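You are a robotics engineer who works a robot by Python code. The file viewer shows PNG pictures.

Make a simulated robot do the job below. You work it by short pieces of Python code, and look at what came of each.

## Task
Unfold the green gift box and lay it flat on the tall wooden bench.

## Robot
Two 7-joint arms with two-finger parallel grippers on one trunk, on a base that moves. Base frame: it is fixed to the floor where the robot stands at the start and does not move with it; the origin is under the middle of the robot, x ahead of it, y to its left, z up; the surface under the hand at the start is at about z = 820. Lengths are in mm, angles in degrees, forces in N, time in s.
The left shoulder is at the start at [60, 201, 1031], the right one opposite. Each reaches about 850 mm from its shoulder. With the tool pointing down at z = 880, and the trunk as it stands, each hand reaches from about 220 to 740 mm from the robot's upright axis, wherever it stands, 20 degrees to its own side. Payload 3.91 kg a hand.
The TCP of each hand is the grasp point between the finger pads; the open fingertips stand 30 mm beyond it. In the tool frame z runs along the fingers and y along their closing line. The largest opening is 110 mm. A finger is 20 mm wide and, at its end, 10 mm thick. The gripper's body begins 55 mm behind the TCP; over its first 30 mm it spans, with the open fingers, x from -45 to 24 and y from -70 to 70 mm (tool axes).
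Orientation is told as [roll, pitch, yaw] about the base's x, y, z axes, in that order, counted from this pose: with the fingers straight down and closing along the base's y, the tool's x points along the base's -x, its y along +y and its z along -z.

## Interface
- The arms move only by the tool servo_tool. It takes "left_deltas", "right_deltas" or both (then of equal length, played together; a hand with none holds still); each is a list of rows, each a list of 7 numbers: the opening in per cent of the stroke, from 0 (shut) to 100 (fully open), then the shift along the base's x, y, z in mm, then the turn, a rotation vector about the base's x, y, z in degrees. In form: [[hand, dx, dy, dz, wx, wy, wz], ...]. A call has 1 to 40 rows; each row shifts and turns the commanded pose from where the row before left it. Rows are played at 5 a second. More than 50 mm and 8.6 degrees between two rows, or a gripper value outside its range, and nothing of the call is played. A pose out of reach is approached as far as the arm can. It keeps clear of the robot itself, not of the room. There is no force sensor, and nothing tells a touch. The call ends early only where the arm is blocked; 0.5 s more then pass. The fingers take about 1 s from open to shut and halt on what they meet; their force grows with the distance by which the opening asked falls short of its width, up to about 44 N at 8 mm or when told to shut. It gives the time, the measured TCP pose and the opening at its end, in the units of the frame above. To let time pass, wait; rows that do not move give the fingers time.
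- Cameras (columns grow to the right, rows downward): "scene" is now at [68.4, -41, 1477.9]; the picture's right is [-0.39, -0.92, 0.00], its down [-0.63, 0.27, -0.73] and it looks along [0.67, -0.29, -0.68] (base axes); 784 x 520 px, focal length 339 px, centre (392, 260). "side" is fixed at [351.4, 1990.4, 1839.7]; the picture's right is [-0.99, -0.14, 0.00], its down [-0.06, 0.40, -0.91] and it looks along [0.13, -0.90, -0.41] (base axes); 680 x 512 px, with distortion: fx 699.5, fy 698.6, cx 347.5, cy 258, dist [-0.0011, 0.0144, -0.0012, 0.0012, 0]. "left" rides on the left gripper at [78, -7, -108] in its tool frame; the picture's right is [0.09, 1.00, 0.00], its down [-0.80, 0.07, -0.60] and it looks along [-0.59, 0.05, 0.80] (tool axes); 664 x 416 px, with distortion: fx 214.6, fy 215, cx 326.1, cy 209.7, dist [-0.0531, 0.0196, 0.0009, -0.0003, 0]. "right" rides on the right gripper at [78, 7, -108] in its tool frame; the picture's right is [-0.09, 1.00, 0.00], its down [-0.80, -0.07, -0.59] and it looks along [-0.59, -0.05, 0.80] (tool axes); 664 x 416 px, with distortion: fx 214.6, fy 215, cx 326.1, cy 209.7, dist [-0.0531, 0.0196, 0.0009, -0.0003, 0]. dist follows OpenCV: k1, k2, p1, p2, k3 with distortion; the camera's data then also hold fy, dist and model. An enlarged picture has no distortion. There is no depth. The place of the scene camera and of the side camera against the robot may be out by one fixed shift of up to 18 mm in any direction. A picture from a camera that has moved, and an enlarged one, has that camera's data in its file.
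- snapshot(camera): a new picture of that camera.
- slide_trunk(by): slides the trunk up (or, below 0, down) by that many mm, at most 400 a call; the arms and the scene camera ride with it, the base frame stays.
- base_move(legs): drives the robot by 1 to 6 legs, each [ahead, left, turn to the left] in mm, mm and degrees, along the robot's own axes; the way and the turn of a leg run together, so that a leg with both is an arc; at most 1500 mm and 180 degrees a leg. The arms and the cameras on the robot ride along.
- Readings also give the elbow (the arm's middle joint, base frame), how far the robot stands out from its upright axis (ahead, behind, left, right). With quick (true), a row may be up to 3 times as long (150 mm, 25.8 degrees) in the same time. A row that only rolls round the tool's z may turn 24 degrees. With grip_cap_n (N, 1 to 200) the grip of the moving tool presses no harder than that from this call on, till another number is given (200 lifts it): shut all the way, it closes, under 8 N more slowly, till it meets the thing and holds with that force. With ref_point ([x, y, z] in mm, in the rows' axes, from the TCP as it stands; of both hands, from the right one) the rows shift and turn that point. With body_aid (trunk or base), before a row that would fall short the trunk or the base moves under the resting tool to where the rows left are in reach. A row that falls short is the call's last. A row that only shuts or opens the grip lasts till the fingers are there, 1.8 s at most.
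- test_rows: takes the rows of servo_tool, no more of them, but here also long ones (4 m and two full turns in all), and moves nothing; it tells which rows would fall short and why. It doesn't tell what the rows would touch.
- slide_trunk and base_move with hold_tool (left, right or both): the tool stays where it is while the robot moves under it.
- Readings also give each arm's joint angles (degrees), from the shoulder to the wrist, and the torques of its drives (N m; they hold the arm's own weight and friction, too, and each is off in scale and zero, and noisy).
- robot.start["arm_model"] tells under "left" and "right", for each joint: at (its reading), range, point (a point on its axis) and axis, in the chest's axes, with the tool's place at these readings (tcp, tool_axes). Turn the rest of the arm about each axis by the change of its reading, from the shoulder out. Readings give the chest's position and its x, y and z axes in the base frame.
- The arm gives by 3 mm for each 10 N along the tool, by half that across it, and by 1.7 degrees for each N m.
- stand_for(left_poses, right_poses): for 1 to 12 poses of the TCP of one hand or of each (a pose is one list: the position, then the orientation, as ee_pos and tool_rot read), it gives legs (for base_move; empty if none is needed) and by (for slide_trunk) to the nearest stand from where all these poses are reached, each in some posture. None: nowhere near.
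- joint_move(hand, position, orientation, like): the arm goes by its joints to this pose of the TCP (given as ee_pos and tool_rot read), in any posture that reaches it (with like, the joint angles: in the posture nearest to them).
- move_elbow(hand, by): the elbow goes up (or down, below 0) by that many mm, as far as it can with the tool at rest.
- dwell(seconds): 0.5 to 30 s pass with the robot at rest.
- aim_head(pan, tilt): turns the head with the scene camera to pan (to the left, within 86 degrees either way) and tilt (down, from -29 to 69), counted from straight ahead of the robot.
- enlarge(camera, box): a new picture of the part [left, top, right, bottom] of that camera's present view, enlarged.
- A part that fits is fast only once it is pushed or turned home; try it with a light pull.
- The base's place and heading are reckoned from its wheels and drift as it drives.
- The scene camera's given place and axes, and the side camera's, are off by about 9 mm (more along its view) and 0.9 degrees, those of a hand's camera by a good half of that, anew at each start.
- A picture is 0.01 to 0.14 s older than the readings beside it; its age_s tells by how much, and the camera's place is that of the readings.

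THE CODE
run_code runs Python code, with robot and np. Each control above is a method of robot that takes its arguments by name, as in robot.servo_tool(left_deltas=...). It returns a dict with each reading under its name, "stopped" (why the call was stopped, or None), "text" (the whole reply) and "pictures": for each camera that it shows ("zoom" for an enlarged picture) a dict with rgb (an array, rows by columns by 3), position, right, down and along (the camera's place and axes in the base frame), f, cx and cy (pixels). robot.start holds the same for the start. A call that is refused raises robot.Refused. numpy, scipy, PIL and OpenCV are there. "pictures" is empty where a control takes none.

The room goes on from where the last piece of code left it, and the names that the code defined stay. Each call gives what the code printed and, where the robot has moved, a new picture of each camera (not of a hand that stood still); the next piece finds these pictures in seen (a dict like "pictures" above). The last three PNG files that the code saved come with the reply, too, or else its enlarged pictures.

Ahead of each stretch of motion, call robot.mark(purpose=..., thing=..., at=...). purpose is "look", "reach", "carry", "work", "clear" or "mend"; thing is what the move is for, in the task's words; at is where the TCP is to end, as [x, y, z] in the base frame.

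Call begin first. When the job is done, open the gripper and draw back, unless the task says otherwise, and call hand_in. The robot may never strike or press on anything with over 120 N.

Request:
begin()

```text
The code runs in /workdir/runs/start0.
time: 0.0
left_ee_pos: [362.9, 259.2, 1128.1]
left_tool_rot: [0.0, 0.1, 0.0]
left_grip_width: 110.2
left_joint angles: [-7.2, -0.9, 2.0, 97.1, -19.8, 87.2, 10.8]
left_joint torques: [-1.89, -5.77, 2.24, -5.99, -0.05, 0.0, -0.07]
left_elbow: [52.5, 318.8, 1346.0]
right_ee_pos: [360.2, -110.4, 1119.9]
right_tool_rot: [-0.1, 0.1, 0.1]
right_grip_width: 110.2
right_joint angles: [-23.9, 9.1, 9.0, 97.4, -18.2, 85.1, 36.4]
right_joint torques: [-2.36, -5.99, 1.7, -6.35, 0.03, -0.02, 0.02]
right_elbow: [106.1, -293.6, 1350.4]
trunk travel left (down, up): [-475.0, 115.0]
robot x, y, heading: [1.0, -1.6, 0.2]
stands out: [413.0, 287.0, 385.0, 369.0]
chest position: [1.2, -0.9, 1030.7]
chest axes: [[1.0, 0.0, -0.0011], [0.0, 1.0, -0.0003], [0.0011, 0.0003, 1.0]]
head pan, tilt: [-23.2, 43.2]
at 0 s; pictures: scene, right, left, side
```

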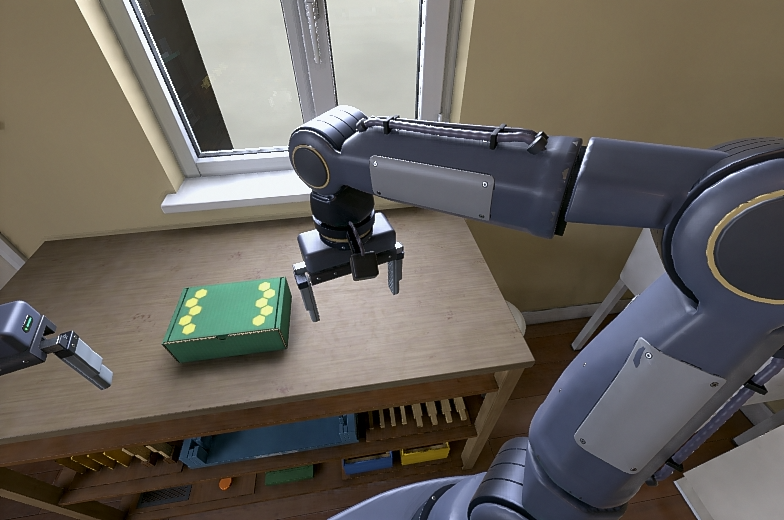

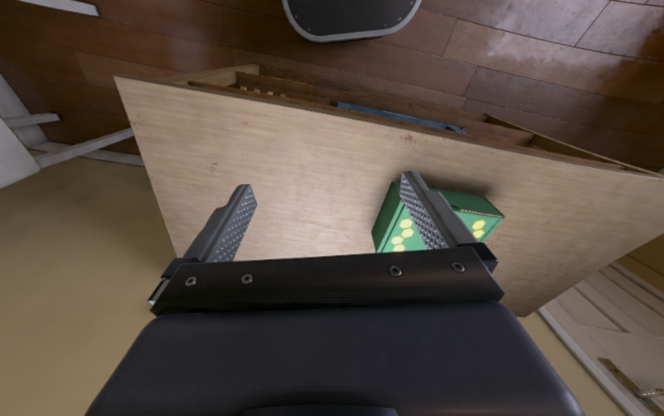

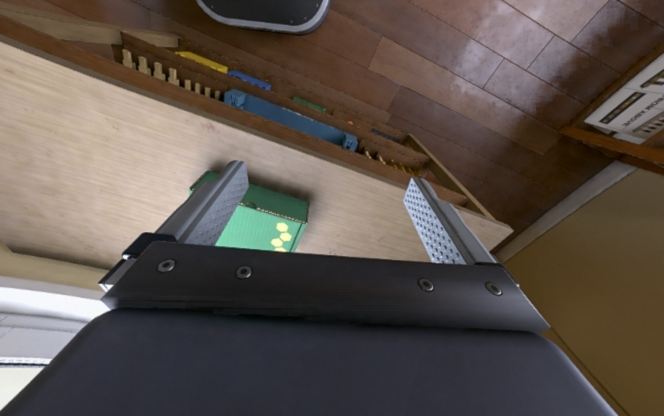

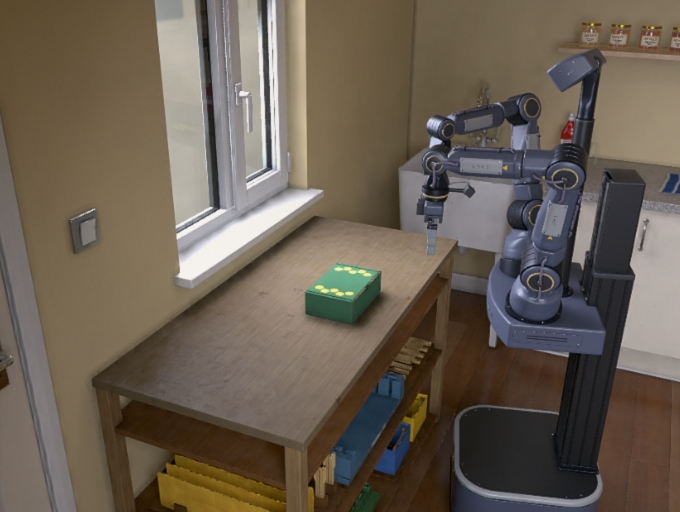

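```python
import numpy as np, json
from PIL import Image
print(robot.start.keys())
print(robot.start['arm_model'])
for k,v in robot.start['pictures'].items():
    print(k,{a:b for a,b in v.items() if a!='rgb'})
z1=robot.enlarge(camera='scene',box=[150,255,310,375])
z2=robot.enlarge(camera='side',box=[290,245,400,335])
print(z1['text'])
print({a:b for a,b in z1['pictures']['zoom'].items() if a!='rgb'})
```

```text
dict_keys(['stopped', 'text', 'time', 'left_ee_pos', 'left_tool_rot', 'left_grip_width', 'left_joint angles', 'left_joint torques', 'left_elbow', 'right_ee_pos', 'right_tool_rot', 'right_grip_width', 'right_joint angles', 'right_joint torques', 'right_elbow', 'trunk travel left (down, up)', 'robot x, y, heading', 'stands out', 'chest position', 'chest axes', 'head pan, tilt', 'pictures', 'arm_model'])
{'left': {'at': [-7.25, -0.87, 1.99, 97.14, -19.78, 87.24, 10.81], 'range': [[-129.0, 129.0], [-84.0, 118.0], [-147.0, 147.0], [2.0, 152.0], [-164.0, 164.0], [-115.0, 115.0], [-172.0, 172.0]], 'point': [[59.0, 146.0, -150.9], [58.8, 201.1, 0.3], [57.2, 236.1, 95.5], [53.4, 317.5, 317.6], [151.4, 298.8, 312.9], [359.5, 259.1, 303.0], [359.6, 259.1, 233.0]], 'axis': [[-0.0011, 0.3427, 0.9395], [0.1266, 0.932, -0.3398], [0.0161, -0.3444, -0.9387], [0.161, 0.9275, -0.3375], [-0.9812, 0.1873, 0.0469], [0.1876, 0.9822, 0.0005], [-0.0013, -0.0003, 1.0]], 'slides': [False, False, False, False, False, False, False], 'tcp': [359.8, 259.2, 98.0], 'tool_axes': [[-1.0, 0.0, -0.0013], [0.0, 1.0, 0.0003], [0.0013, 0.0003, -1.0]]}, 'right': {'at': [-23.91, 9.14, 9.03, 97.39, -18.21, 85.12, 36.38], 'range': [[-129.0, 129.0], [-84.0, 118.0], [-147.0, 147.0], [2.0, 152.0], [-164.0, 164.0], [-115.0, 115.0], [-172.0, 172.0]], 'point': [[59.0, -146.5, -150.9], [58.8, -201.7, 0.2], [73.4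, -229.9, 96.5], [107.5, -295.8, 321.2], [187.6, -236.8, 312.8], [357.9, -111.4, 295.0], [357.9, -111.4, 225.0]], 'axis': [[0.0011, 0.3432, -0.9393], [-0.4057, 0.8587, 0.3132], [0.1441, -0.2783, 0.9496], [-0.5423, 0.7805, 0.3111], [0.8023, 0.591, -0.084], [-0.5931, 0.8051, -0.0004], [0.0011, 0.0003, -1.0]], 'slides': [False, False, False, False, False, False, False], 'tcp': [358.1, -111.3, 90.0], 'tool_axes': [[-1.0, 0.0, -0.0011], [0.0, 1.0, 0.0003], [0.0011, 0.0003, -1.0]]}}
scene {'position': array([  68.4,  -41. , 1477.9]), 'right': array([-3.935e-01, -9.193e-01,  7.000e-04]), 'down': array([-0.6299,  0.269 , -0.7286]), 'along': array([ 0.6697, -0.2871, -0.6849]), 'f': 339.1, 'cx': 392.0, 'cy': 260.0, 'age_s': 0.126}
right {'position': array([ 282.8, -103.1, 1228.1]), 'right': array([ 0.0881,  0.9961, -0.0017]), 'down': array([ 0.8023, -0.07  ,  0.5929]), 'along': array([ 0.5904, -0.0535, -0.8053]), 'f': 214.6, 'cx': 326.1, 'cy': 209.7, 'fy': 215.0, 'dist': array([-0.0531,  0.0196,  0.0009, -0.0003,  0.    ]), 'model': 'radial', 'age_s': 0.106}
left {'position': array([ 284.6,  253.3, 1236.6]), 'right': array([-8.780e-02,  9.961e-01, -3.000e-04]), 'down': array([0.8007, 0.0707, 0.5949]), 'along': array([ 0.5926,  0.052 , -0.8038]), 'f': 214.6, 'cx': 326.1, 'cy': 209.7, 'fy': 215.0, 'dist': array([-0.0531,  0.0196,  0.0009, -0.0003,  0.    ]), 'model': 'radial', 'age_s': 0.126}
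side {'position': array([ 351.4, 1990.4, 1839.7]), 'right': array([-0.9905, -0.1372,  0.    ]), 'down': array([-0.056 ,  0.4043, -0.9129]), 'along': array([ 0.1253, -0.9043, -0.4082]), 'f': 699.5, 'cx': 347.5, 'cy': 258.0, 'fy': 698.6, 'dist': array([-0.0011,  0.0144, -0.0012,  0.0012,  0.    ]), 'model': 'radial', 'age_s': 0.1}
4.33 times; it has an f, cx and cy of its own
{'position': array([  68.4,  -41. , 1477.9]), 'right': array([-3.935e-01, -9.193e-01,  7.000e-04]), 'down': array([-0.6299,  0.269 , -0.7286]), 'along': array([ 0.6697, -0.2871, -0.6849]), 'f': 1469.3, 'cx': 1094.0, 'cy': 21.7, 'age_s': 0.126}
at 0 s; pictures: 002_zoom.png, 003_zoom.png
```

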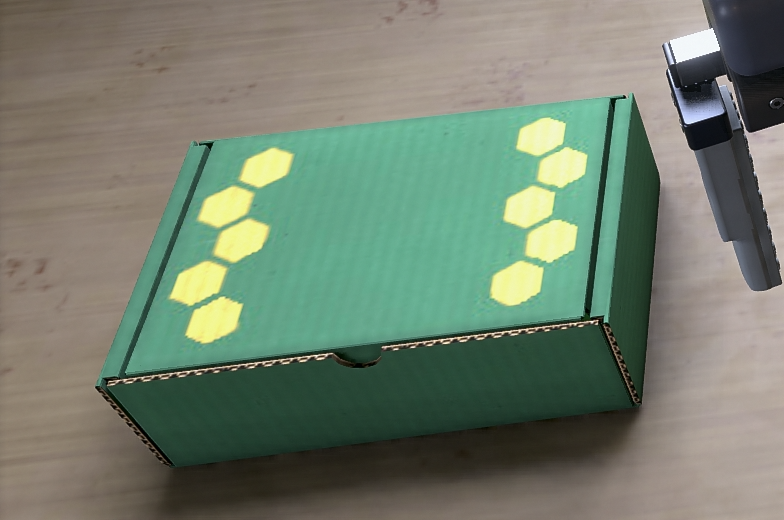

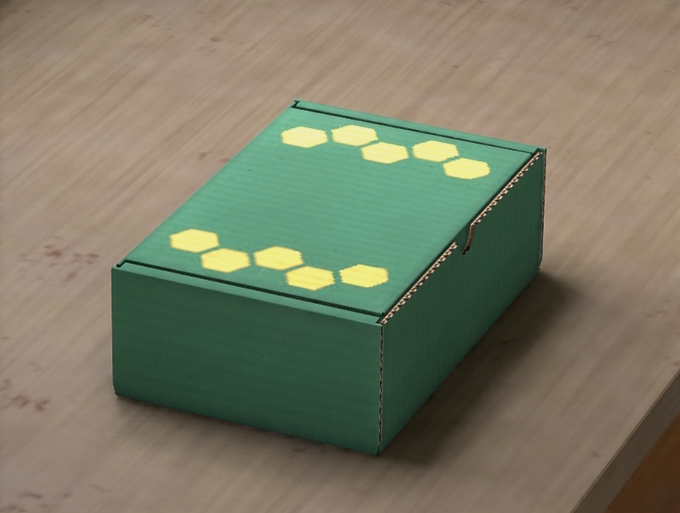

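```python
import cv2
def cam_of(p): return {k:v for k,v in p.items() if k!='rgb'}
def ray(c,u,v):
    fy=c.get('fy',c['f'])
    if c.get('dist') is not None:
        K=np.array([[c['f'],0,c['cx']],[0,fy,c['cy']],[0,0,1.]])
        q=cv2.undistortPointsIter(np.array([[[u,v]]],float),K,np.array(c['dist'],float),None,None,(cv2.TERM_CRITERIA_COUNT|cv2.TERM_CRITERIA_EPS,100,1e-9))[0,0]
        x,y=q
    else:
        x=(u-c['cx'])/c['f']; y=(v-c['cy'])/fy
    d=np.array(c['along'])+x*np.array(c['right'])+y*np.array(c['down'])
    return np.array(c['position'],float), d/np.linalg.norm(d)
def onz(c,u,v,z):
    o,d=ray(c,u,v); return o+d*(z-o[2])/d[2]
def proj(c,P):
    P=np.atleast_2d(np.array(P,float))-c['position']
    X=P@c['right'];Y=P@c['down'];Z=P@c['along']
    x=X/Z;y=Y/Z
    if c.get('dist') is not None:
        k1,k2,p1,p2,k3=c['dist']; r2=x*x+y*y
        f=1+k1*r2+k2*r2**2+k3*r2**3
        x,y=x*f+2*p1*x*y+p2*(r2+2*x*x), y*f+p1*(r2+2*y*y)+2*p2*x*y
    return np.stack([c['cx']+c['f']*x,c['cy']+c.get('fy',c['f'])*y],-1)
def tri(*obs):
    A=np.zeros((3,3));b=np.zeros(3);R=[]
    for c,u,v in obs:
        o,d=ray(c,u,v);M=np.eye(3)-np.outer(d,d);A+=M;b+=M@o;R.append((o,M))
    p=np.linalg.solve(A,b)
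    return p,[round(float(np.linalg.norm(M@(p-o))),1) for o,M in R]
np.set_printoptions(precision=1,suppress=True)
c1=z1['pictures']['zoom'];c2=z2['pictures']['zoom']
pts={'FLtop':((97,387),(381,324)),'FRtop':((607,318),(545,149)),'BLtop':((193,141),(112,267)),'BRtop':((633,94),(295,101)),'FLbot':((172,466),(380,454)),'FRbot':((641,404),(541,270))}
for k,(a,b) in pts.items():
    print(k,*tri((c1,*a),(c2,*b)))
z3=robot.enlarge(camera='scene',box=[158,318,230,368])
z4=robot.enlarge(camera='scene',box=[225,305,300,360])
z5=robot.enlarge(camera='left',box=[180,160,320,260])
```

```text
FLtop [582.7 225.3 906.1] [0.4, 0.4]
FRtop [523.1   8.8 909.4] [4.2, 4.2]
BLtop [727.2 187.4 908.3] [0.6, 0.6]
BRtop [666.  -29.2 910.5] [1.6, 1.6]
FLbot [584.4 223.9 831.4] [1.9, 1.9]
FRbot [524.3   8.6 834.6] [4.5, 4.5]
at 0 s; pictures: 004_zoom.png, 005_zoom.png, 006_zoom.png
```

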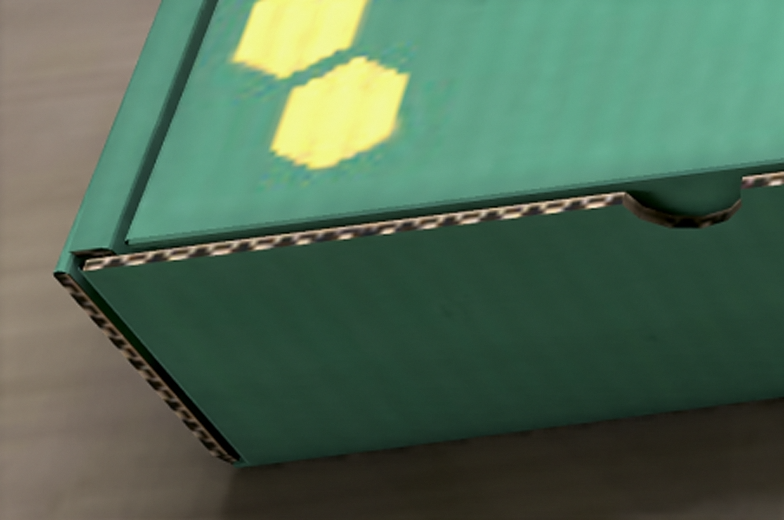

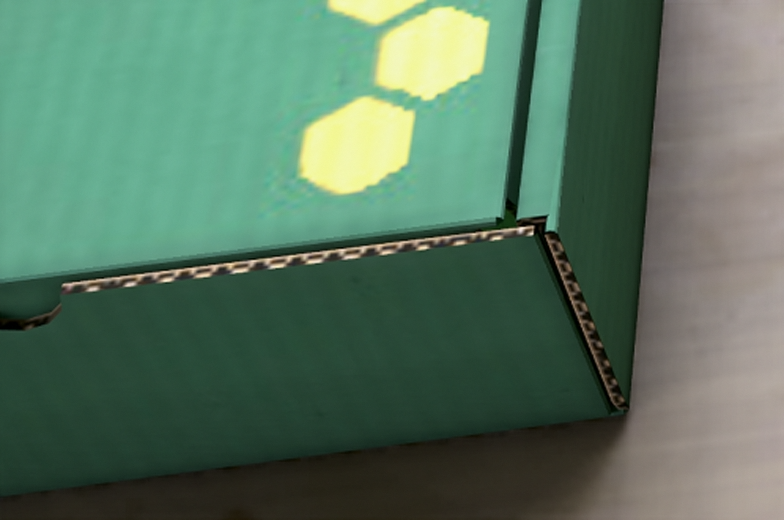

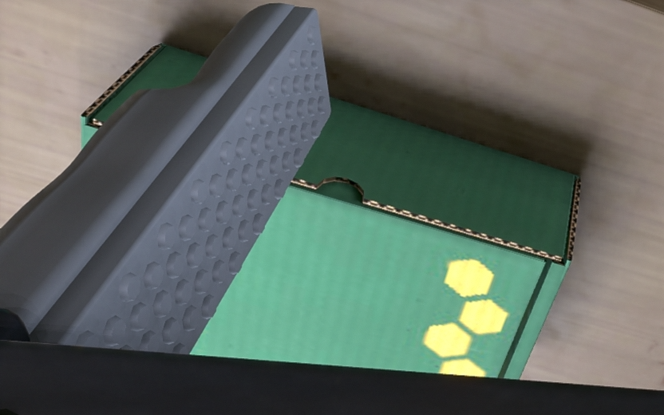

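```python
z6=robot.enlarge(camera='right',box=[360,160,520,260])
z7=robot.enlarge(camera='side',box=[400,180,470,270])
z8=robot.enlarge(camera='scene',box=[280,230,420,330])
S=robot.start['pictures']
print(tri((S['scene'],535,364),(S['right'],114,76),(S['side'],457,240)))
print(tri((S['scene'],45,241),(S['side'],93,380),(S['right'],521,317)))
print(tri((S['side'],305,444),(S['left'],513,231)))
print(onz(S['side'],316,217,825),onz(S['scene'],455,207,825))
```

```text
(array([ 279.9, -449.2,  838.6]), [9.2, 7.1, 2.4])
(array([1191.7,  602.5,  822.5]), [4.2, 11.0, 11.9])
(array([612.2, 773.8, 832. ]), [3.2, 3.2])
[ 847.  -647.3  825. ] [ 863.3 -612.8  825. ]
at 0 s; pictures: 007_zoom.png, 008_zoom.png, 009_zoom.png
```

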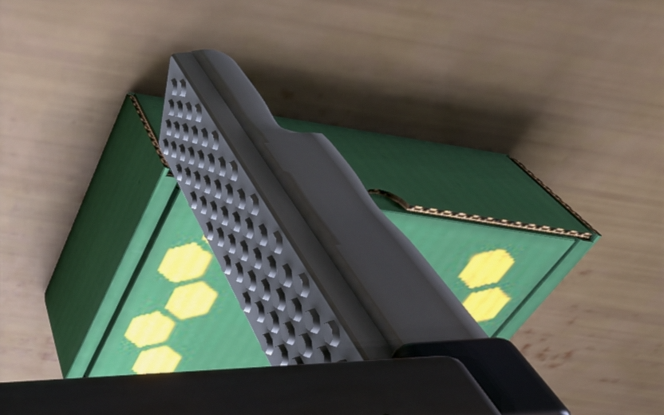

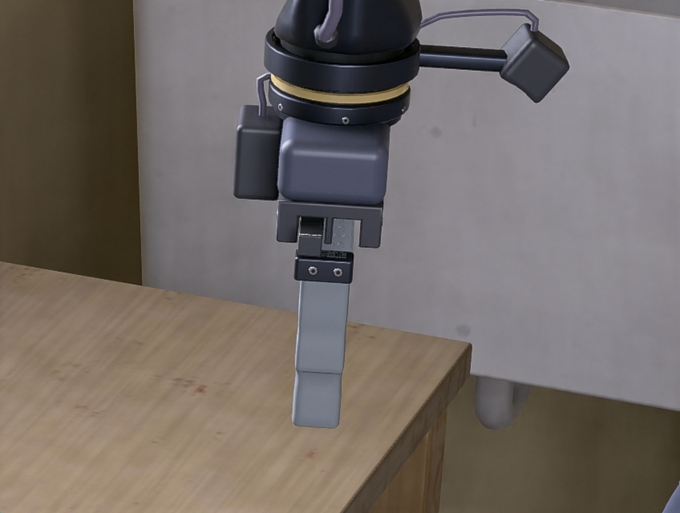

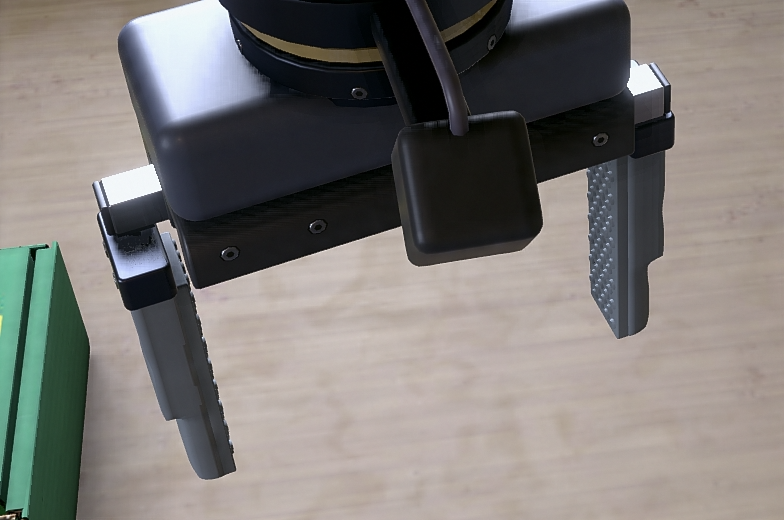

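```python
cl=z5['pictures']['zoom'];cr=z6['pictures']['zoom']
print('FLtop',tri((c1,97,387),(c2,381,324),(cl,570,262),(cr,601,236)))
print('FLtop hands',tri((cl,570,262),(cr,601,236)))
print('FRbot hands',tri((cl,160,44),(cr,130,93)))
print('FLbot hands',tri((cl,580,175),(cr,512,155)))
print('FRtop hands',tri((cl,82,116),(cr,167,170)))
# base front edge
for z in (200,250,300):
    print(z,onz(S['right'],320,41,z),onz(S['right'],390,35,z),onz(S['left'],300,33,z),onz(S['side'],455,425,z),onz(S['side'],455,470,z))
# sill
print('sill L',tri((S['scene'],161,208),(S['side'],176,278)))
print('sill R',onz(S['side'],324,192,950))
z=robot.enlarge(camera='side',box=[80,160,480,460])
```

```text
FLtop (array([577.9, 231.6, 902.5]), [8.9, 7.1, 10.1, 6.1])
FLtop hands (array([577.7, 238.6, 892.7]), [0.6, 0.6])
FRbot hands (array([511.7,  17.6, 823.4]), [4.1, 4.1])
FLbot hands (array([576.1, 238.8, 818.4]), [2.1, 2.1])
FRtop hands (array([510.9,  16. , 898. ]), [4.0, 4.0])
200 [ 234.6 -123.8  200. ] [238.4 142.8 200. ] [224.9 148.2 200. ] [ 246.1 -178.2  200. ] [246.5  70.5 200. ]
250 [ 237.  -122.8  250. ] [240.6 130.8 250. ] [227.8 153.3 250. ] [ 249.3 -112.1  250. ] [249.7 129.  250. ]
300 [ 239.3 -121.8  300. ] [242.7 118.9 300. ] [230.7 158.4 300. ] [252.5 -46.  300. ] [252.9 187.6 300. ]
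sill L (array([1087.3,  244.9,  936.9]), [21.5, 21.5])
sill R [ 804.2 -601.2  950. ]
at 0 s; pictures: 010_zoom.png
```

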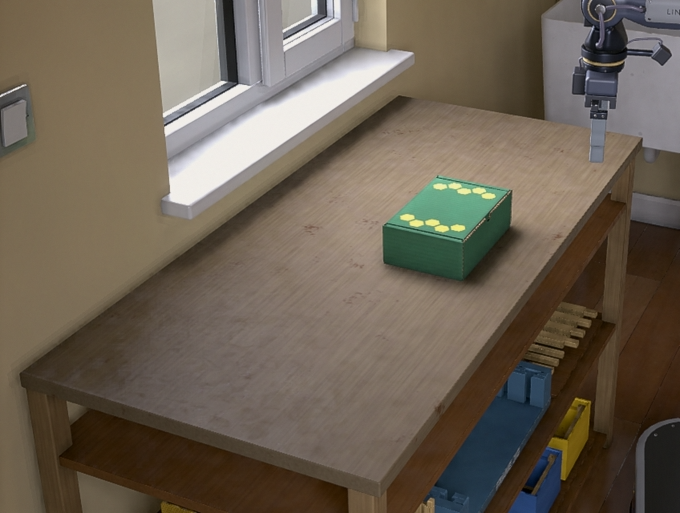

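```python
robot.mark(purpose='reach',thing='green gift box',at=[470,30,1120])
r=robot.base_move(legs=[[117,256,-16]])
print(r['text'])
r=robot.aim_head(pan=0,tilt=53)
print(r['text'])
```

```text
time: 2.0
left_ee_pos: [570.3, 387.8, 1129.2]
left_tool_rot: [0.1, 0.1, -16.2]
left_grip_width: 110.2
left_joint angles: [-7.4, -1.0, 2.1, 97.2, -19.7, 87.4, 10.9]
left_joint torques: [-1.12, -5.06, 1.76, -6.09, -0.02, -0.14, -0.1]
left_elbow: [291.0, 530.3, 1348.6]
right_ee_pos: [465.8, 32.7, 1120.5]
right_tool_rot: [0.0, 0.1, -16.3]
right_grip_width: 110.2
right_joint angles: [-23.9, 9.0, 9.0, 97.4, -18.2, 85.3, 36.3]
right_joint torques: [-3.17, -5.74, 2.12, -6.53, -0.05, 0.03, 0.03]
right_elbow: [174.8, -71.4, 1349.7]
trunk travel left (down, up): [-475.0, 115.0]
robot x, y, heading: [152.8, 242.8, -15.9]
stands out: [412.0, 287.0, 384.0, 370.0]
chest position: [151.9, 239.8, 1030.1]
chest axes: [[0.9603, -0.2789, -0.0007], [0.2789, 0.9603, 0.0006], [0.0005, -0.0008, 1.0]]
head pan, tilt: [-23.2, 43.2]
time: 3.3
left_ee_pos: [571.2, 388.5, 1128.9]
left_tool_rot: [0.1, 0.1, -16.1]
left_grip_width: 110.2
left_joint angles: [-7.4, -0.9, 2.1, 97.1, -19.7, 87.5, 11.0]
left_joint torques: [-1.36, -5.75, 2.19, -6.06, 0.0, 0.01, -0.06]
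left_elbow: [291.0, 530.3, 1348.6]
right_ee_pos: [466.8, 34.2, 1120.7]
right_tool_rot: [0.0, 0.1, -16.1]
right_grip_width: 110.2
right_joint angles: [-23.8, 9.0, 9.0, 97.3, -18.2, 85.3, 36.2]
right_joint torques: [-2.2, -6.19, 1.7, -6.26, 0.05, 0.01, -0.02]
right_elbow: [174.8, -71.4, 1349.7]
trunk travel left (down, up): [-475.0, 115.0]
robot x, y, heading: [152.8, 242.7, -15.9]
stands out: [413.0, 287.0, 385.0, 369.0]
chest position: [152.6, 241.0, 1031.8]
chest axes: [[0.9604, -0.2786, -0.0011], [0.2786, 0.9604, -0.0003], [0.0012, -0.0001, 1.0]]
head pan, tilt: [-0.1, 52.9]
at 3 s; pictures: scene, right, left, side
```

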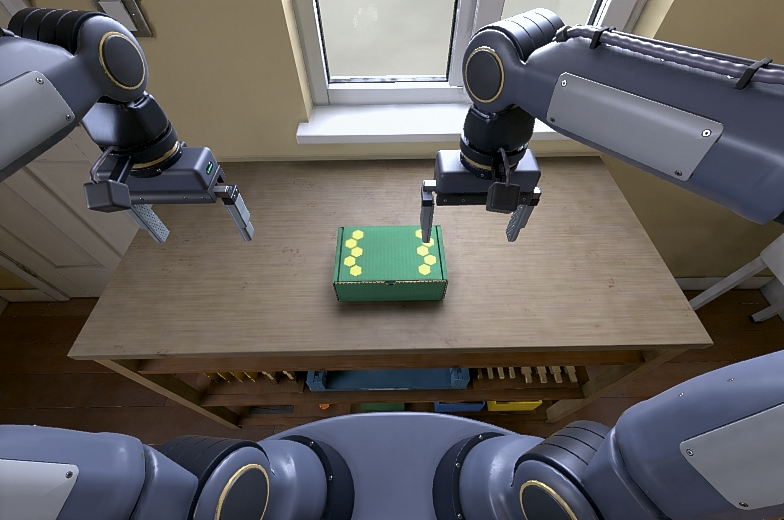

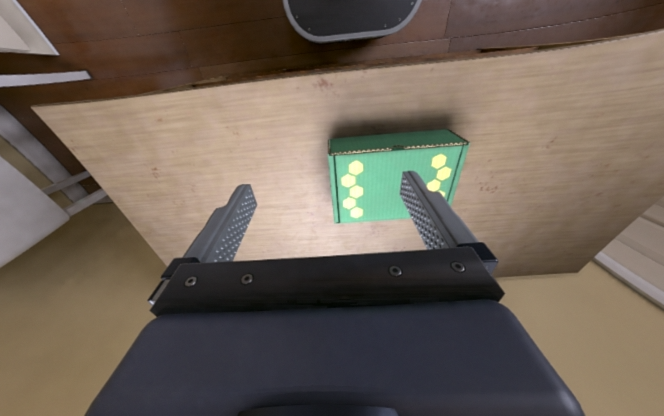

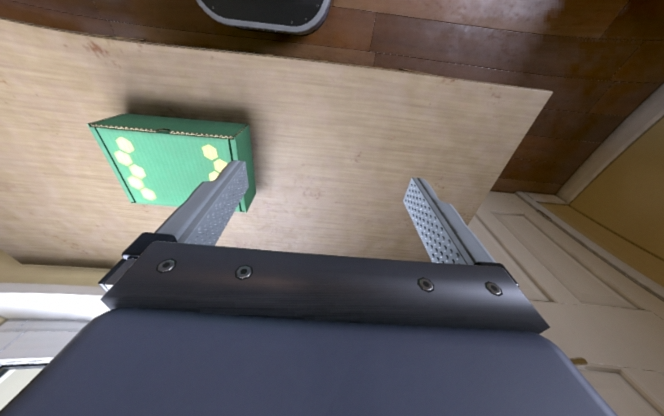

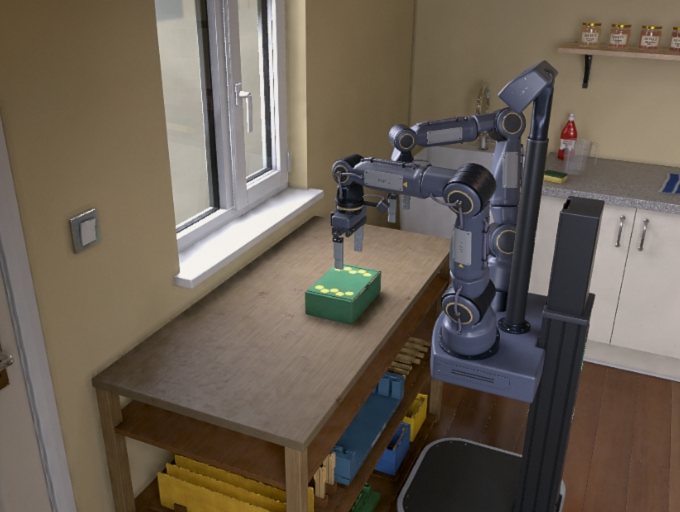

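```python
def zoom(cam,box):
    return robot.enlarge(camera=cam,box=[int(b) for b in box])['pictures']['zoom']
S1=dict(seen)
a1=zoom('scene',[320,215,460,308])
a2=zoom('right',[315,120,485,228])
a3=zoom('left',[80,105,265,220])
for c in (a1,a2,a3): print(cam_of(c))
```

```text
{'position': array([ 213.2,  223.3, 1461. ]), 'right': array([-0.3, -1. ,  0. ]), 'down': array([-0.8,  0.2, -0.6]), 'along': array([ 0.6, -0.2, -0.8]), 'f': 1895.9, 'cx': 403.2, 'cy': 251.6, 'age_s': 0.119}
{'position': array([ 393.4,   62.4, 1228.8]), 'right': array([ 0.4,  0.9, -0. ]), 'down': array([ 0.8, -0.3,  0.6]), 'along': array([ 0.6, -0.2, -0.8]), 'f': 801.4, 'cx': 46.6, 'cy': 345.2, 'age_s': 0.132}
{'position': array([ 494. ,  403.5, 1237.3]), 'right': array([ 0.2,  1. , -0. ]), 'down': array([ 0.8, -0.2,  0.6]), 'along': array([ 0.6, -0.1, -0.8]), 'f': 735.7, 'cx': 874.1, 'cy': 375.6, 'age_s': 0.119}
at 3 s; pictures: 014_zoom.png, 015_zoom.png, 016_zoom.png
```

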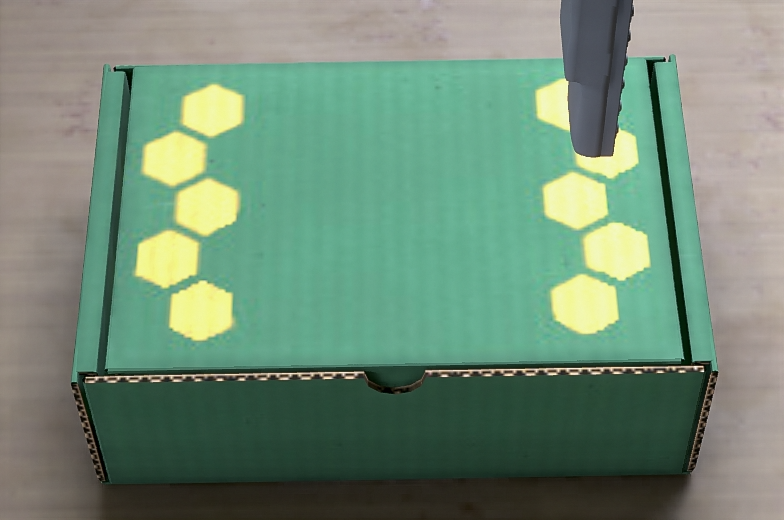

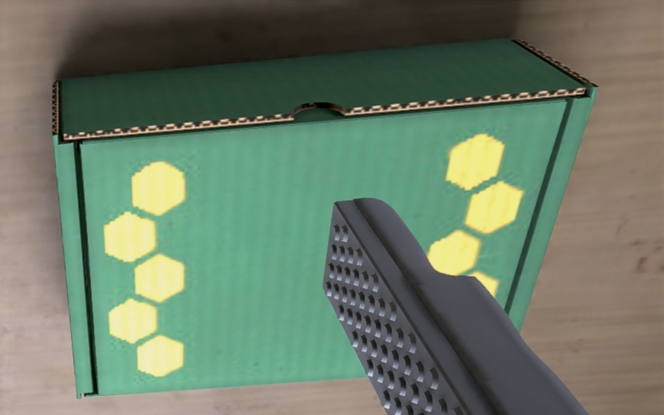

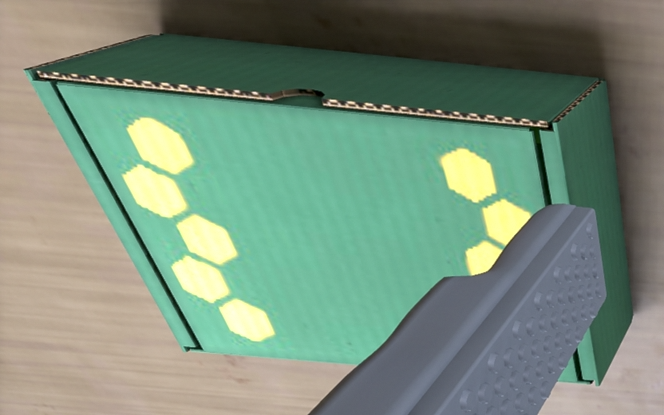

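```python
f1=zoom('right',[195,170,285,270])
f2=zoom('right',[380,160,480,260])
f3=zoom('left',[165,150,265,250])
f4=zoom('left',[385,165,495,270])
def save(imgs,name,cols=2):
    ims=[np.asarray(i['rgb'] if isinstance(i,dict) else i) for i in imgs]
    h=max(i.shape[0] for i in ims);w=max(i.shape[1] for i in ims)
    rows=(len(ims)+cols-1)//cols
    M=np.zeros((rows*h,cols*w,3),np.uint8)
    for k,i in enumerate(ims): M[(k//cols)*h:(k//cols)*h+i.shape[0],(k%cols)*w:(k%cols)*w+i.shape[1]]=i
    Image.fromarray(M).save(name)
def mk(c,P,col=(255,0,0),img=None,r=3):
    im=np.ascontiguousarray(c['rgb']).copy() if img is None else img
    for p in proj(c,P):
        if np.all(np.abs(p)<5000): cv2.circle(im,(int(round(p[0])),int(round(p[1]))),r,col,1,cv2.LINE_AA)
    return im
from scipy.spatial.transform import Rotation as Rot
R0=np.diag([-1.,1,-1])
def Rtool(rpy): return Rot.from_euler('xyz',rpy,degrees=True).as_matrix()@R0
def rpy_of(R): return Rot.from_matrix(R@R0.T).as_euler('xyz',degrees=True)
def pose(r,h): return np.array(r[h+'_ee_pos'],float),Rtool(r[h+'_tool_rot'])
def tips(r,h):
    p,R=pose(r,h);w=r[h+'_grip_width']/2
    return np.array([p+R@np.array([x,s*(w+t),z]) for s in(-1,1) for x in(-10,10) for t in (0,10) for z in (30,)]+[p+R@np.array([x,s*w,z]) for s in(-1,1) for x in(-10,10) for z in (0,-30)])
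st=r
save([mk(f1,tips(st,'right')),mk(f2,tips(st,'right')),mk(f3,tips(st,'left')),mk(f4,tips(st,'left'))],'f.png')
g1=zoom('scene',[410,180,550,255]);g2=zoom('scene',[125,180,265,255])
save([mk(g1,tips(st,'right')),mk(g2,tips(st,'left'))],'g.png',1)
```

```text
at 3 s; pictures: f.png, g.png
```

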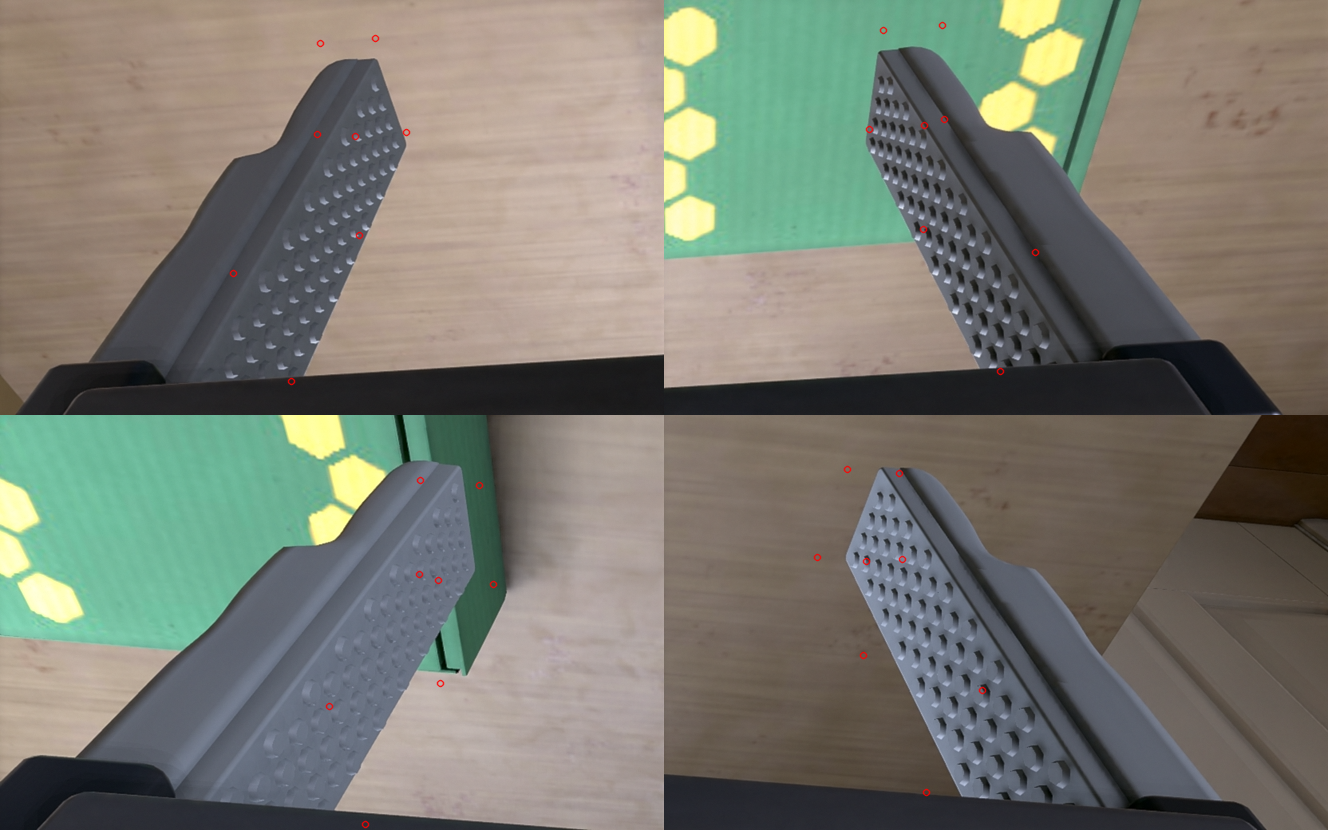

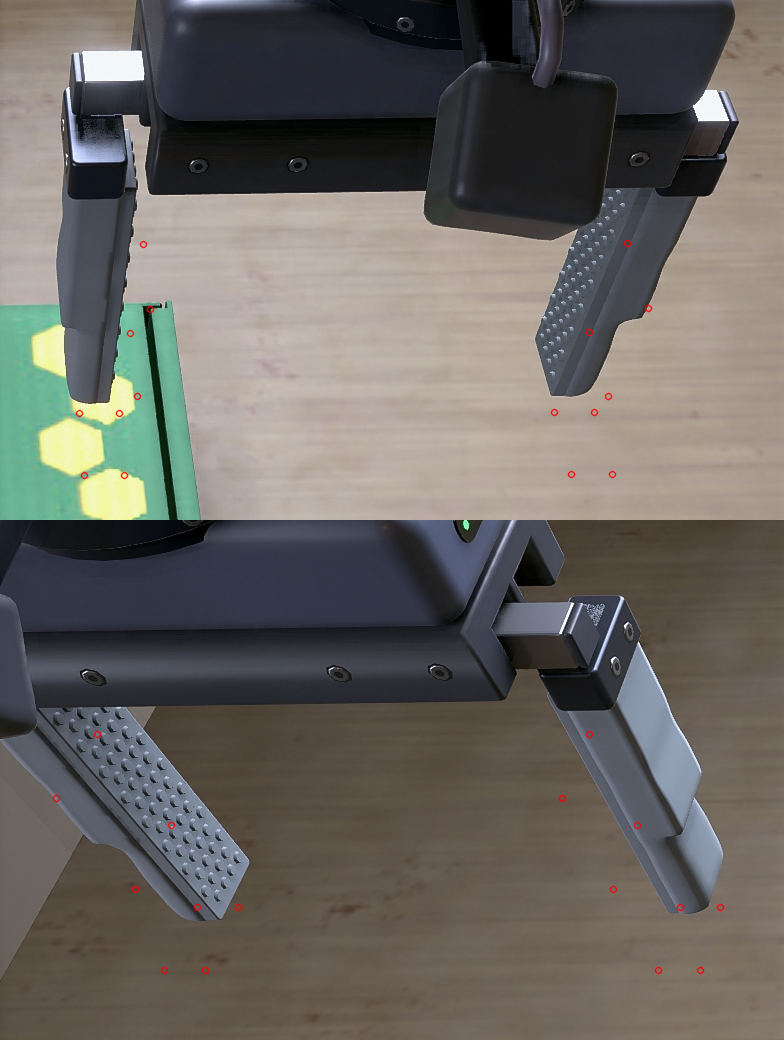

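```python
from scipy.optimize import least_squares
def hexes(c,amin=300):
    im=c['rgb'].astype(int)
    m=((im[...,0]>170)&(im[...,1]>170)&(im[...,0]-im[...,2]>45)&(im[...,1]-im[...,2]>55)).astype(np.uint8)
    m=cv2.morphologyEx(m,cv2.MORPH_OPEN,np.ones((5,5),np.uint8))
    n,l,s,ce=cv2.connectedComponentsWithStats(m)
    return [(round(ce[i][0],1),round(ce[i][1],1),int(s[i][4])) for i in range(1,n) if s[i][4]>amin]
for n,c in dict(c1=c1,c2=c2,cl=cl,cr=cr,a1=a1,a2=a2,a3=a3).items():
    print(n,[(float(a),float(b),A) for a,b,A in hexes(c)])
```

```text
c1 [(534.4, 136.7, 848), (265.7, 167.1, 1404), (559.1, 168.0, 1107), (225.5, 206.2, 1511), (528.8, 206.3, 1507), (240.7, 239.9, 1588), (550.9, 240.3, 1567), (198.3, 282.4, 1634), (516.3, 282.9, 1701), (213.8, 320.0, 1744)]
c2 [(353.6, 135.1, 666), (303.9, 137.1, 655), (434.2, 150.7, 694), (384.3, 152.5, 715), (465.9, 168.4, 713), (194.0, 240.2, 844), (277.8, 257.8, 837), (224.8, 259.9, 862), (363.7, 275.4, 809), (309.7, 277.6, 831)]
cl [(468.5, 277.1, 1381), (482.7, 316.5, 1250), (447.1, 339.8, 1223), (461.3, 367.7, 564)]
cr [(184.7, 262.5, 1456), (486.1, 267.8, 1381), (191.2, 300.0, 1338), (485.3, 303.3, 1024), (150.0, 329.0, 1161), (163.0, 360.0, 657)]
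a1 [(551.6, 103.7, 1084), (212.1, 110.1, 2471), (611.9, 157.7, 1284), (173.9, 158.3, 2614), (574.7, 200.2, 2753), (206.2, 206.4, 2741), (616.1, 250.5, 2860), (167.0, 258.2, 2789), (584.5, 304.0, 3051), (200.7, 311.0, 2946)]
a2 [(474.2, 160.8, 2288), (157.7, 187.8, 2238), (492.9, 207.5, 2046), (129.5, 236.9, 1988), (454.1, 252.9, 1681), (159.0, 277.7, 1821), (135.0, 320.0, 1350), (165.9, 355.4, 970)]
a3 [(160.0, 145.1, 2255), (468.3, 174.3, 2056), (154.2, 190.7, 1842), (503.8, 220.2, 1384), (204.6, 238.2, 1408), (481.5, 257.2, 811), (206.7, 277.3, 353), (258.6, 322.1, 314)]
at 3 s; pictures: none, as the robot has not moved
```

```python
views={} # name -> (cam dict, camera name, stage)
obs=[]   # (view, point name, u, v, sigma)
fobs=[]  # (view, hand, reading, sx, sy, u, v, sigma)
def addv(n,c,cam,stage,pts,sig=1.5):
    views[n]=(cam_of(c),cam,stage)
    for k,(u,v) in pts.items(): obs.append((n,k,u,v,sig))
addv('c1',c1,'scene',0,dict(L5=(265.7,167.1),L4=(225.5,206.2),L3=(240.7,239.9),L2=(198.3,282.4),L1=(213.8,320),R3=(528.8,206.3),R2=(550.9,240.3),R1=(516.3,282.9),FLt=(96,387),FRt=(608,317),BLt=(192,141),BRt=(633,94),FLb=(170,466),FRb=(642,404)))
addv('c2',c2,'side',1,dict(R5=(303.9,137.1),R4=(353.6,135.1),R3=(384.3,152.5),R2=(434.2,150.7),R1=(465.9,168.4),L5=(194,240.2),L4=(224.8,259.9),L3=(277.8,257.8),L2=(309.7,277.6),L1=(363.7,275.4),FLt=(381,324),FRt=(546,149),BLt=(111,267),BRt=(295,100),FLb=(380,454),FRb=(541,270)))
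addv('cl',cl,'left',0,dict(L1=(468.5,277.1),L2=(482.7,316.5),L3=(447.1,339.8),FLt=(571,262),FRb=(160,44),FLb=(581,175),FRt=(81,116)))
addv('cr',cr,'right',0,dict(R1=(184.7,262.5),L1=(486.1,267.8),R2=(191.2,300),R3=(150,329),FLt=(602,236),FRb=(129,93),FLb=(513,155)))
addv('a1',a1,'scene',1,dict(L5=(212.1,110.1),L4=(173.9,158.3),L3=(206.2,206.4),L2=(167,258.2),L1=(200.7,311),R3=(574.7,200.2),R2=(616.1,250.5),R1=(584.5,304),FLt=(71,383),FRt=(718,372),BLt=(104,64),BRt=(676,55),FLb=(98,482),FRb=(695,472),NL=(365,378),NR=(426,377),lidL=(106,368),lidR=(683,359)))
addv('a2',a2,'right',1,dict(L1=(474.2,160.8),R1=(157.7,187.8),L2=(492.9,207.5),R2=(129.5,236.9),R3=(159,277.7),R4=(133,320.5),R5=(160.5,356),FRt=(51,135),FRb=(55,81),FLt=(599,86),FLb=(518,39),BRt=(76,398),NL=(345,108),NR=(293,113),lidL=(566,100),lidR=(82,143)))
addv('a3',a3,'left',1,dict(R1=(160,145.1),L1=(468.3,174.3),R2=(154.2,190.7),R3=(204.6,238.2),FRt=(24,68),FLt=(557,122),FLb=(607,81),FRb=(158,34),BRt=(183,351),BLt=(598,386),NL=(324,100),NR=(268,94),lidL=(531,131),lidR=(55,83)))
for n,c,cam,h,L in [('f1',f1,'right','right',[(1,-1,376,59),(-1,-1,406,146)]),('f2',f2,'right','right',[(1,1,215,50),(-1,1,202,142)]),
   ('f3',f3,'left','left',[(1,-1,461,52),(-1,-1,475,157)]),('f4',f4,'left','left',[(1,1,216,53),(-1,1,182,143)]),
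   ('g1',g1,'scene','right',[(1,-1,551,395),(-1,-1,536,339),(1,1,110,402)]),('g2',g2,'scene','left',[(1,1,221,400),(-1,1,249,343)])]:
    views[n]=(cam_of(c),cam,1)
    for sx,sy,u,v in L: fobs.append((n,h,st,sx,sy,u,v,2.0))
CAMS=['scene','side','left','right']
def corr(c,e,stage_T=None):
    c=dict(c);M=np.stack([c['right'],c['down'],c['along']],1)
    U,_,Vt=np.linalg.svd(M);M=U@Vt
    p=np.array(c['position'],float)+M@e[:3]
    M=M@Rot.from_rotvec(np.radians(e[3:6])).as_matrix()
    if stage_T is not None:
        Rz=Rot.from_euler('z',stage_T[2],degrees=True).as_matrix()
        p=Rz@p+np.array([stage_T[0],stage_T[1],0]);M=Rz@M
    c['position']=p;c['right'],c['down'],c['along']=M.T
    return c
def solve(verbose=True):
    global E,PT,TS,FG
    names=sorted({o[1] for o in obs})
    P0=[]
    for n in names:
        L=[(views[o[0]][0],o[2],o[3]) for o in obs if o[1]==n]
        P0.append(tri(*L)[0])
    def unpack(x):
        return {c:x[6*i:6*i+6] for i,c in enumerate(CAMS)},x[24:27],x[27:29],dict(zip(names,x[29:].reshape(-1,3)))
    def res(x):
        E,T,F,P=unpack(x)
        cc={n:corr(c,E[cam],T if stg==0 else None) for n,(c,cam,stg) in views.items()}
        out=[]
        for n,k,u,v,s in obs: out+=list((proj(cc[n],P[k])[0]-(u,v))/s)
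        for n,h,rd,sx,sy,u,v,s in fobs:
            p,R=pose(rd,h);q=p+R@np.array([sx*(10+F[0]),sy*rd[h+'_grip_width']/2,30+F[1]])
            out+=list((proj(cc[n],q)[0]-(u,v))/s)
        for c,(a,b) in dict(scene=(10,.7),side=(14,.8),left=(3.5,.4),right=(3.5,.4)).items():
            out+=list(E[c][:3]/a)+list(E[c][3:]/b)
        out+=list(T/np.array([5,5,.5]))+list(F/0.7)
        out+=[(P['FLb'][2]-P['FRb'][2])/.3,(P['FLb'][2]-820)/4]
        hz=[P[k][2] for k in P if k[0] in 'LR' and k[1].isdigit()]
        out+=list((np.array(hz)-np.mean(hz))/.5)
        return np.array(out)
    s=least_squares(res,np.r_[np.zeros(29),np.ravel(P0)],loss='soft_l1')
    E,TS,FG,PT=unpack(s.x)
    cov=np.linalg.inv(s.jac.T@s.jac);sd=np.sqrt(np.diag(cov))
    if verbose:
        print('rms',np.sqrt(np.mean(s.fun**2)))
        for c in CAMS: print(c,np.round(E[c],2).tolist())
        print(TS,FG)
        for i,n in enumerate(names): print(n,PT[n],sd[29+3*i:32+3*i])
    return s
s=solve()
```

```text
rms 3.4931350405502624
scene [4.32, 8.7, -8.72, -0.97, -0.25, 0.84]
side [-13.05, 16.5, 12.01, -0.03, 0.42, -0.24]
left [-1.41, -0.94, 11.98, -0.36, 0.13, -0.85]
right [0.22, -3.13, -1.29, -0.15, 0.02, 0.11]
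[-1.7  6.9 -0.8] [-0.5 -0.4]
BLt [723.1 197.  894.4] [1.5 0.7 1.8]
BRt [660.3 -23.5 892.7] [1.5 1.  1.9]
FLb [579.6 239.  819.9] [1.3 0.6 1.8]
FLt [578.5 238.7 894. ] [1.  0.5 1.6]
FRb [516.5  18.9 819.7] [1.1 0.9 1.9]
FRt [515.8  17.9 892.4] [1.  0.8 1.7]
L1 [593.9 187.7 894.8] [1.1 0.5 1.6]
L2 [620.9 194.3 894.8] [1.2 0.5 1.6]
L3 [640.1 174.9 894.9] [1.3 0.6 1.6]
L4 [666.7 181.4 894.9] [1.4 0.7 1.6]
L5 [686.1 161.6 894.9] [1.4 0.7 1.6]
NL [551.2 138.6 891.4] [1.  0.6 1.6]
NR [544.1 117.5 893.4] [1.  0.6 1.6]
R1 [555.9  53.6 894.7] [1.  0.7 1.6]
R2 [574.9  34.5 895. ] [1.1 0.8 1.6]
R3 [601.6  40.5 894.9] [1.2 0.8 1.6]
R4 [621.2  21.1 894.8] [1.4 1.  1.6]
R5 [647.9  27.7 894.9] [1.5 1.  1.6]
lidL [580.  225.6 895. ] [1.  0.5 1.5]
lidR [523.3  28.8 894.7] [1.  0.8 1.8]
at 3 s; pictures: none, as the robot has not moved
```

```python
def showres(s,th=2):
    f=s.fun
    for i,o in enumerate(obs):
        e=f[2*i:2*i+2]
        if np.linalg.norm(e)>th: print(o[:2],e*o[4])
    k=2*len(obs)
    for i,o in enumerate(fobs): print(o[0],o[3:5],f[k+2*i:k+2*i+2]*o[7])
showres(s)
for n in ('f1','f2','f3','f4','cl','cr','a2','a3'):
    c=views[n][0];print(n,c['f'],c['cx'],c['cy'],c.get('fy'),c['position'],np.round(c['along'],4).tolist())
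for h in('left','right'):
    p,R=pose(st,h);c=S1[h];print(h,R.T@(c['position']-p),np.round(R.T@c['along'],4).tolist())
    p,R=pose(robot.start,h);c=S[h];print(h,R.T@(c['position']-p),np.round(R.T@c['along'],4).tolist())
```

```text
('c1', 'FRt') [0.2 5.5]
('cr', 'R1') [ 45.8 -29.5]
('cr', 'R2') [ -4.3 -34.5]
('cr', 'R3') [ 42.3 -26.2]
f1 (1, -1) [-0.2 -0.1]
f1 (-1, -1) [-0.1 -0.6]
f2 (1, 1) [-0.1  0.2]
f2 (-1, 1) [0.5 0.8]
f3 (1, -1) [-0.2  1.3]
f3 (-1, -1) [ 0.1 -0.6]
f4 (1, 1) [ 0.1 -0.3]
f4 (-1, 1) [-0.3 -0.3]
g1 (1, -1) [-0.7  0.8]
g1 (-1, -1) [-1.5 -0.6]
g1 (1, 1) [0.4 1. ]
g2 (1, 1) [-0.  0.]
g2 (-1, 1) [ 0.6 -1. ]
f1 874.8 688.3 164.9 None [ 393.4   62.4 1228.8] [0.5514, -0.2142, -0.8062]
f2 869.0 -97.5 206.7 None [ 393.4   62.4 1228.8] [0.5514, -0.2142, -0.8062]
f3 868.3 791.0 248.3 None [ 494.   403.5 1237.3] [0.5822, -0.1157, -0.8047]
f4 825.8 -116.5 177.0 None [ 494.   403.5 1237.3] [0.5822, -0.1157, -0.8047]
cl 871.9 648.1 206.7 None [ 284.6  253.3 1236.6] [0.5926, 0.052, -0.8038]
cr 854.6 -135.2 206.9 None [ 282.8 -103.1 1228.1] [0.5904, -0.0535, -0.8053]
a2 801.4 46.6 345.2 None [ 393.4   62.4 1228.8] [0.5514, -0.2142, -0.8062]
a3 735.7 874.1 375.6 None [ 494.   403.5 1237.3] [0.5822, -0.1157, -0.8047]
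left [  78.5   -6.8 -108.3] [-0.5929, 0.0489, 0.8038]
left [  78.5   -5.9 -108.4] [-0.594, 0.052, 0.8028]
right [  78.5    6.7 -108. ] [-0.5906, -0.0529, 0.8052]
right [  77.6    7.2 -108.1] [-0.5917, -0.0531, 0.8044]
at 3 s; pictures: none, as the robot has not moved
```

```python
ren={'R1':'R2','R2':'R3','R3':'R4'}
obs=[(o[0],ren.get(o[1],o[1]) if o[0]=='cr' else o[1])+o[2:] for o in obs if not(o[0]=='c1' and o[1]=='FRt')]
s=solve();showres(s)
```

```text
rms 0.5835325234848707
scene [4.55, 8.78, -8.81, -0.94, -0.27, 0.81]
side [-11.15, 16.8, 9.51, -0.03, 0.35, -0.24]
left [-1.71, -0.87, 11.95, -0.37, 0.23, -0.89]
right [0.34, -3.52, -1.64, -0.33, -0.03, 0.08]
[-1.1  4.7 -0.6] [-0.5 -0.6]
BLt [724.  197.2 893.9] [1.5 0.7 1.9]
BRt [661.5 -23.9 892.1] [1.4 1.  2. ]
FLb [580.4 239.  819.1] [1.3 0.6 1.9]
FLt [579.2 238.7 893.5] [1.  0.5 1.7]
FRb [517.5  18.4 819. ] [1.1 0.9 2. ]
FRt [516.6  17.4 891.6] [1.  0.9 1.9]
L1 [594.7 187.6 894.2] [1.1 0.5 1.7]
L2 [621.8 194.3 894.2] [1.2 0.5 1.7]
L3 [641.1 174.9 894.2] [1.3 0.6 1.7]
L4 [667.6 181.4 894.2] [1.4 0.7 1.7]
L5 [687.  161.6 894.2] [1.4 0.7 1.7]
NL [551.8 138.4 890.9] [1.  0.6 1.7]
NR [544.8 117.3 892.8] [1.  0.6 1.7]
R1 [556.6  53.4 894.1] [1.  0.7 1.7]
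R2 [575.9  33.7 894. ] [1.1 0.7 1.7]
R3 [602.4  40.2 894.1] [1.2 0.7 1.7]
R4 [622.3  20.4 894. ] [1.4 0.9 1.7]
R5 [649.2  27.2 894.2] [1.5 1.1 1.7]
lidL [580.6 225.5 894.5] [1.  0.5 1.6]
lidR [524.1  28.4 893.9] [1.  0.8 1.9]
('a2', 'FLb') [-2.3 -2.2]
f1 (1, -1) [ 0.2 -0.1]
f1 (-1, -1) [ 0.3 -0.8]
f2 (1, 1) [-0.2  0.6]
f2 (-1, 1) [0.2 1. ]
f3 (1, -1) [-0.4  0.8]
f3 (-1, -1) [-0.2 -0.8]
f4 (1, 1) [ 0.5 -0.1]
f4 (-1, 1) [-0.2 -0.1]
g1 (1, -1) [-0.7  1.4]
g1 (-1, -1) [-1.5  0. ]
g1 (1, 1) [0.3 1.4]
g2 (1, 1) [-0.  -0.4]
g2 (-1, 1) [ 0.8 -1.3]
at 3 s; pictures: none, as the robot has not moved
```

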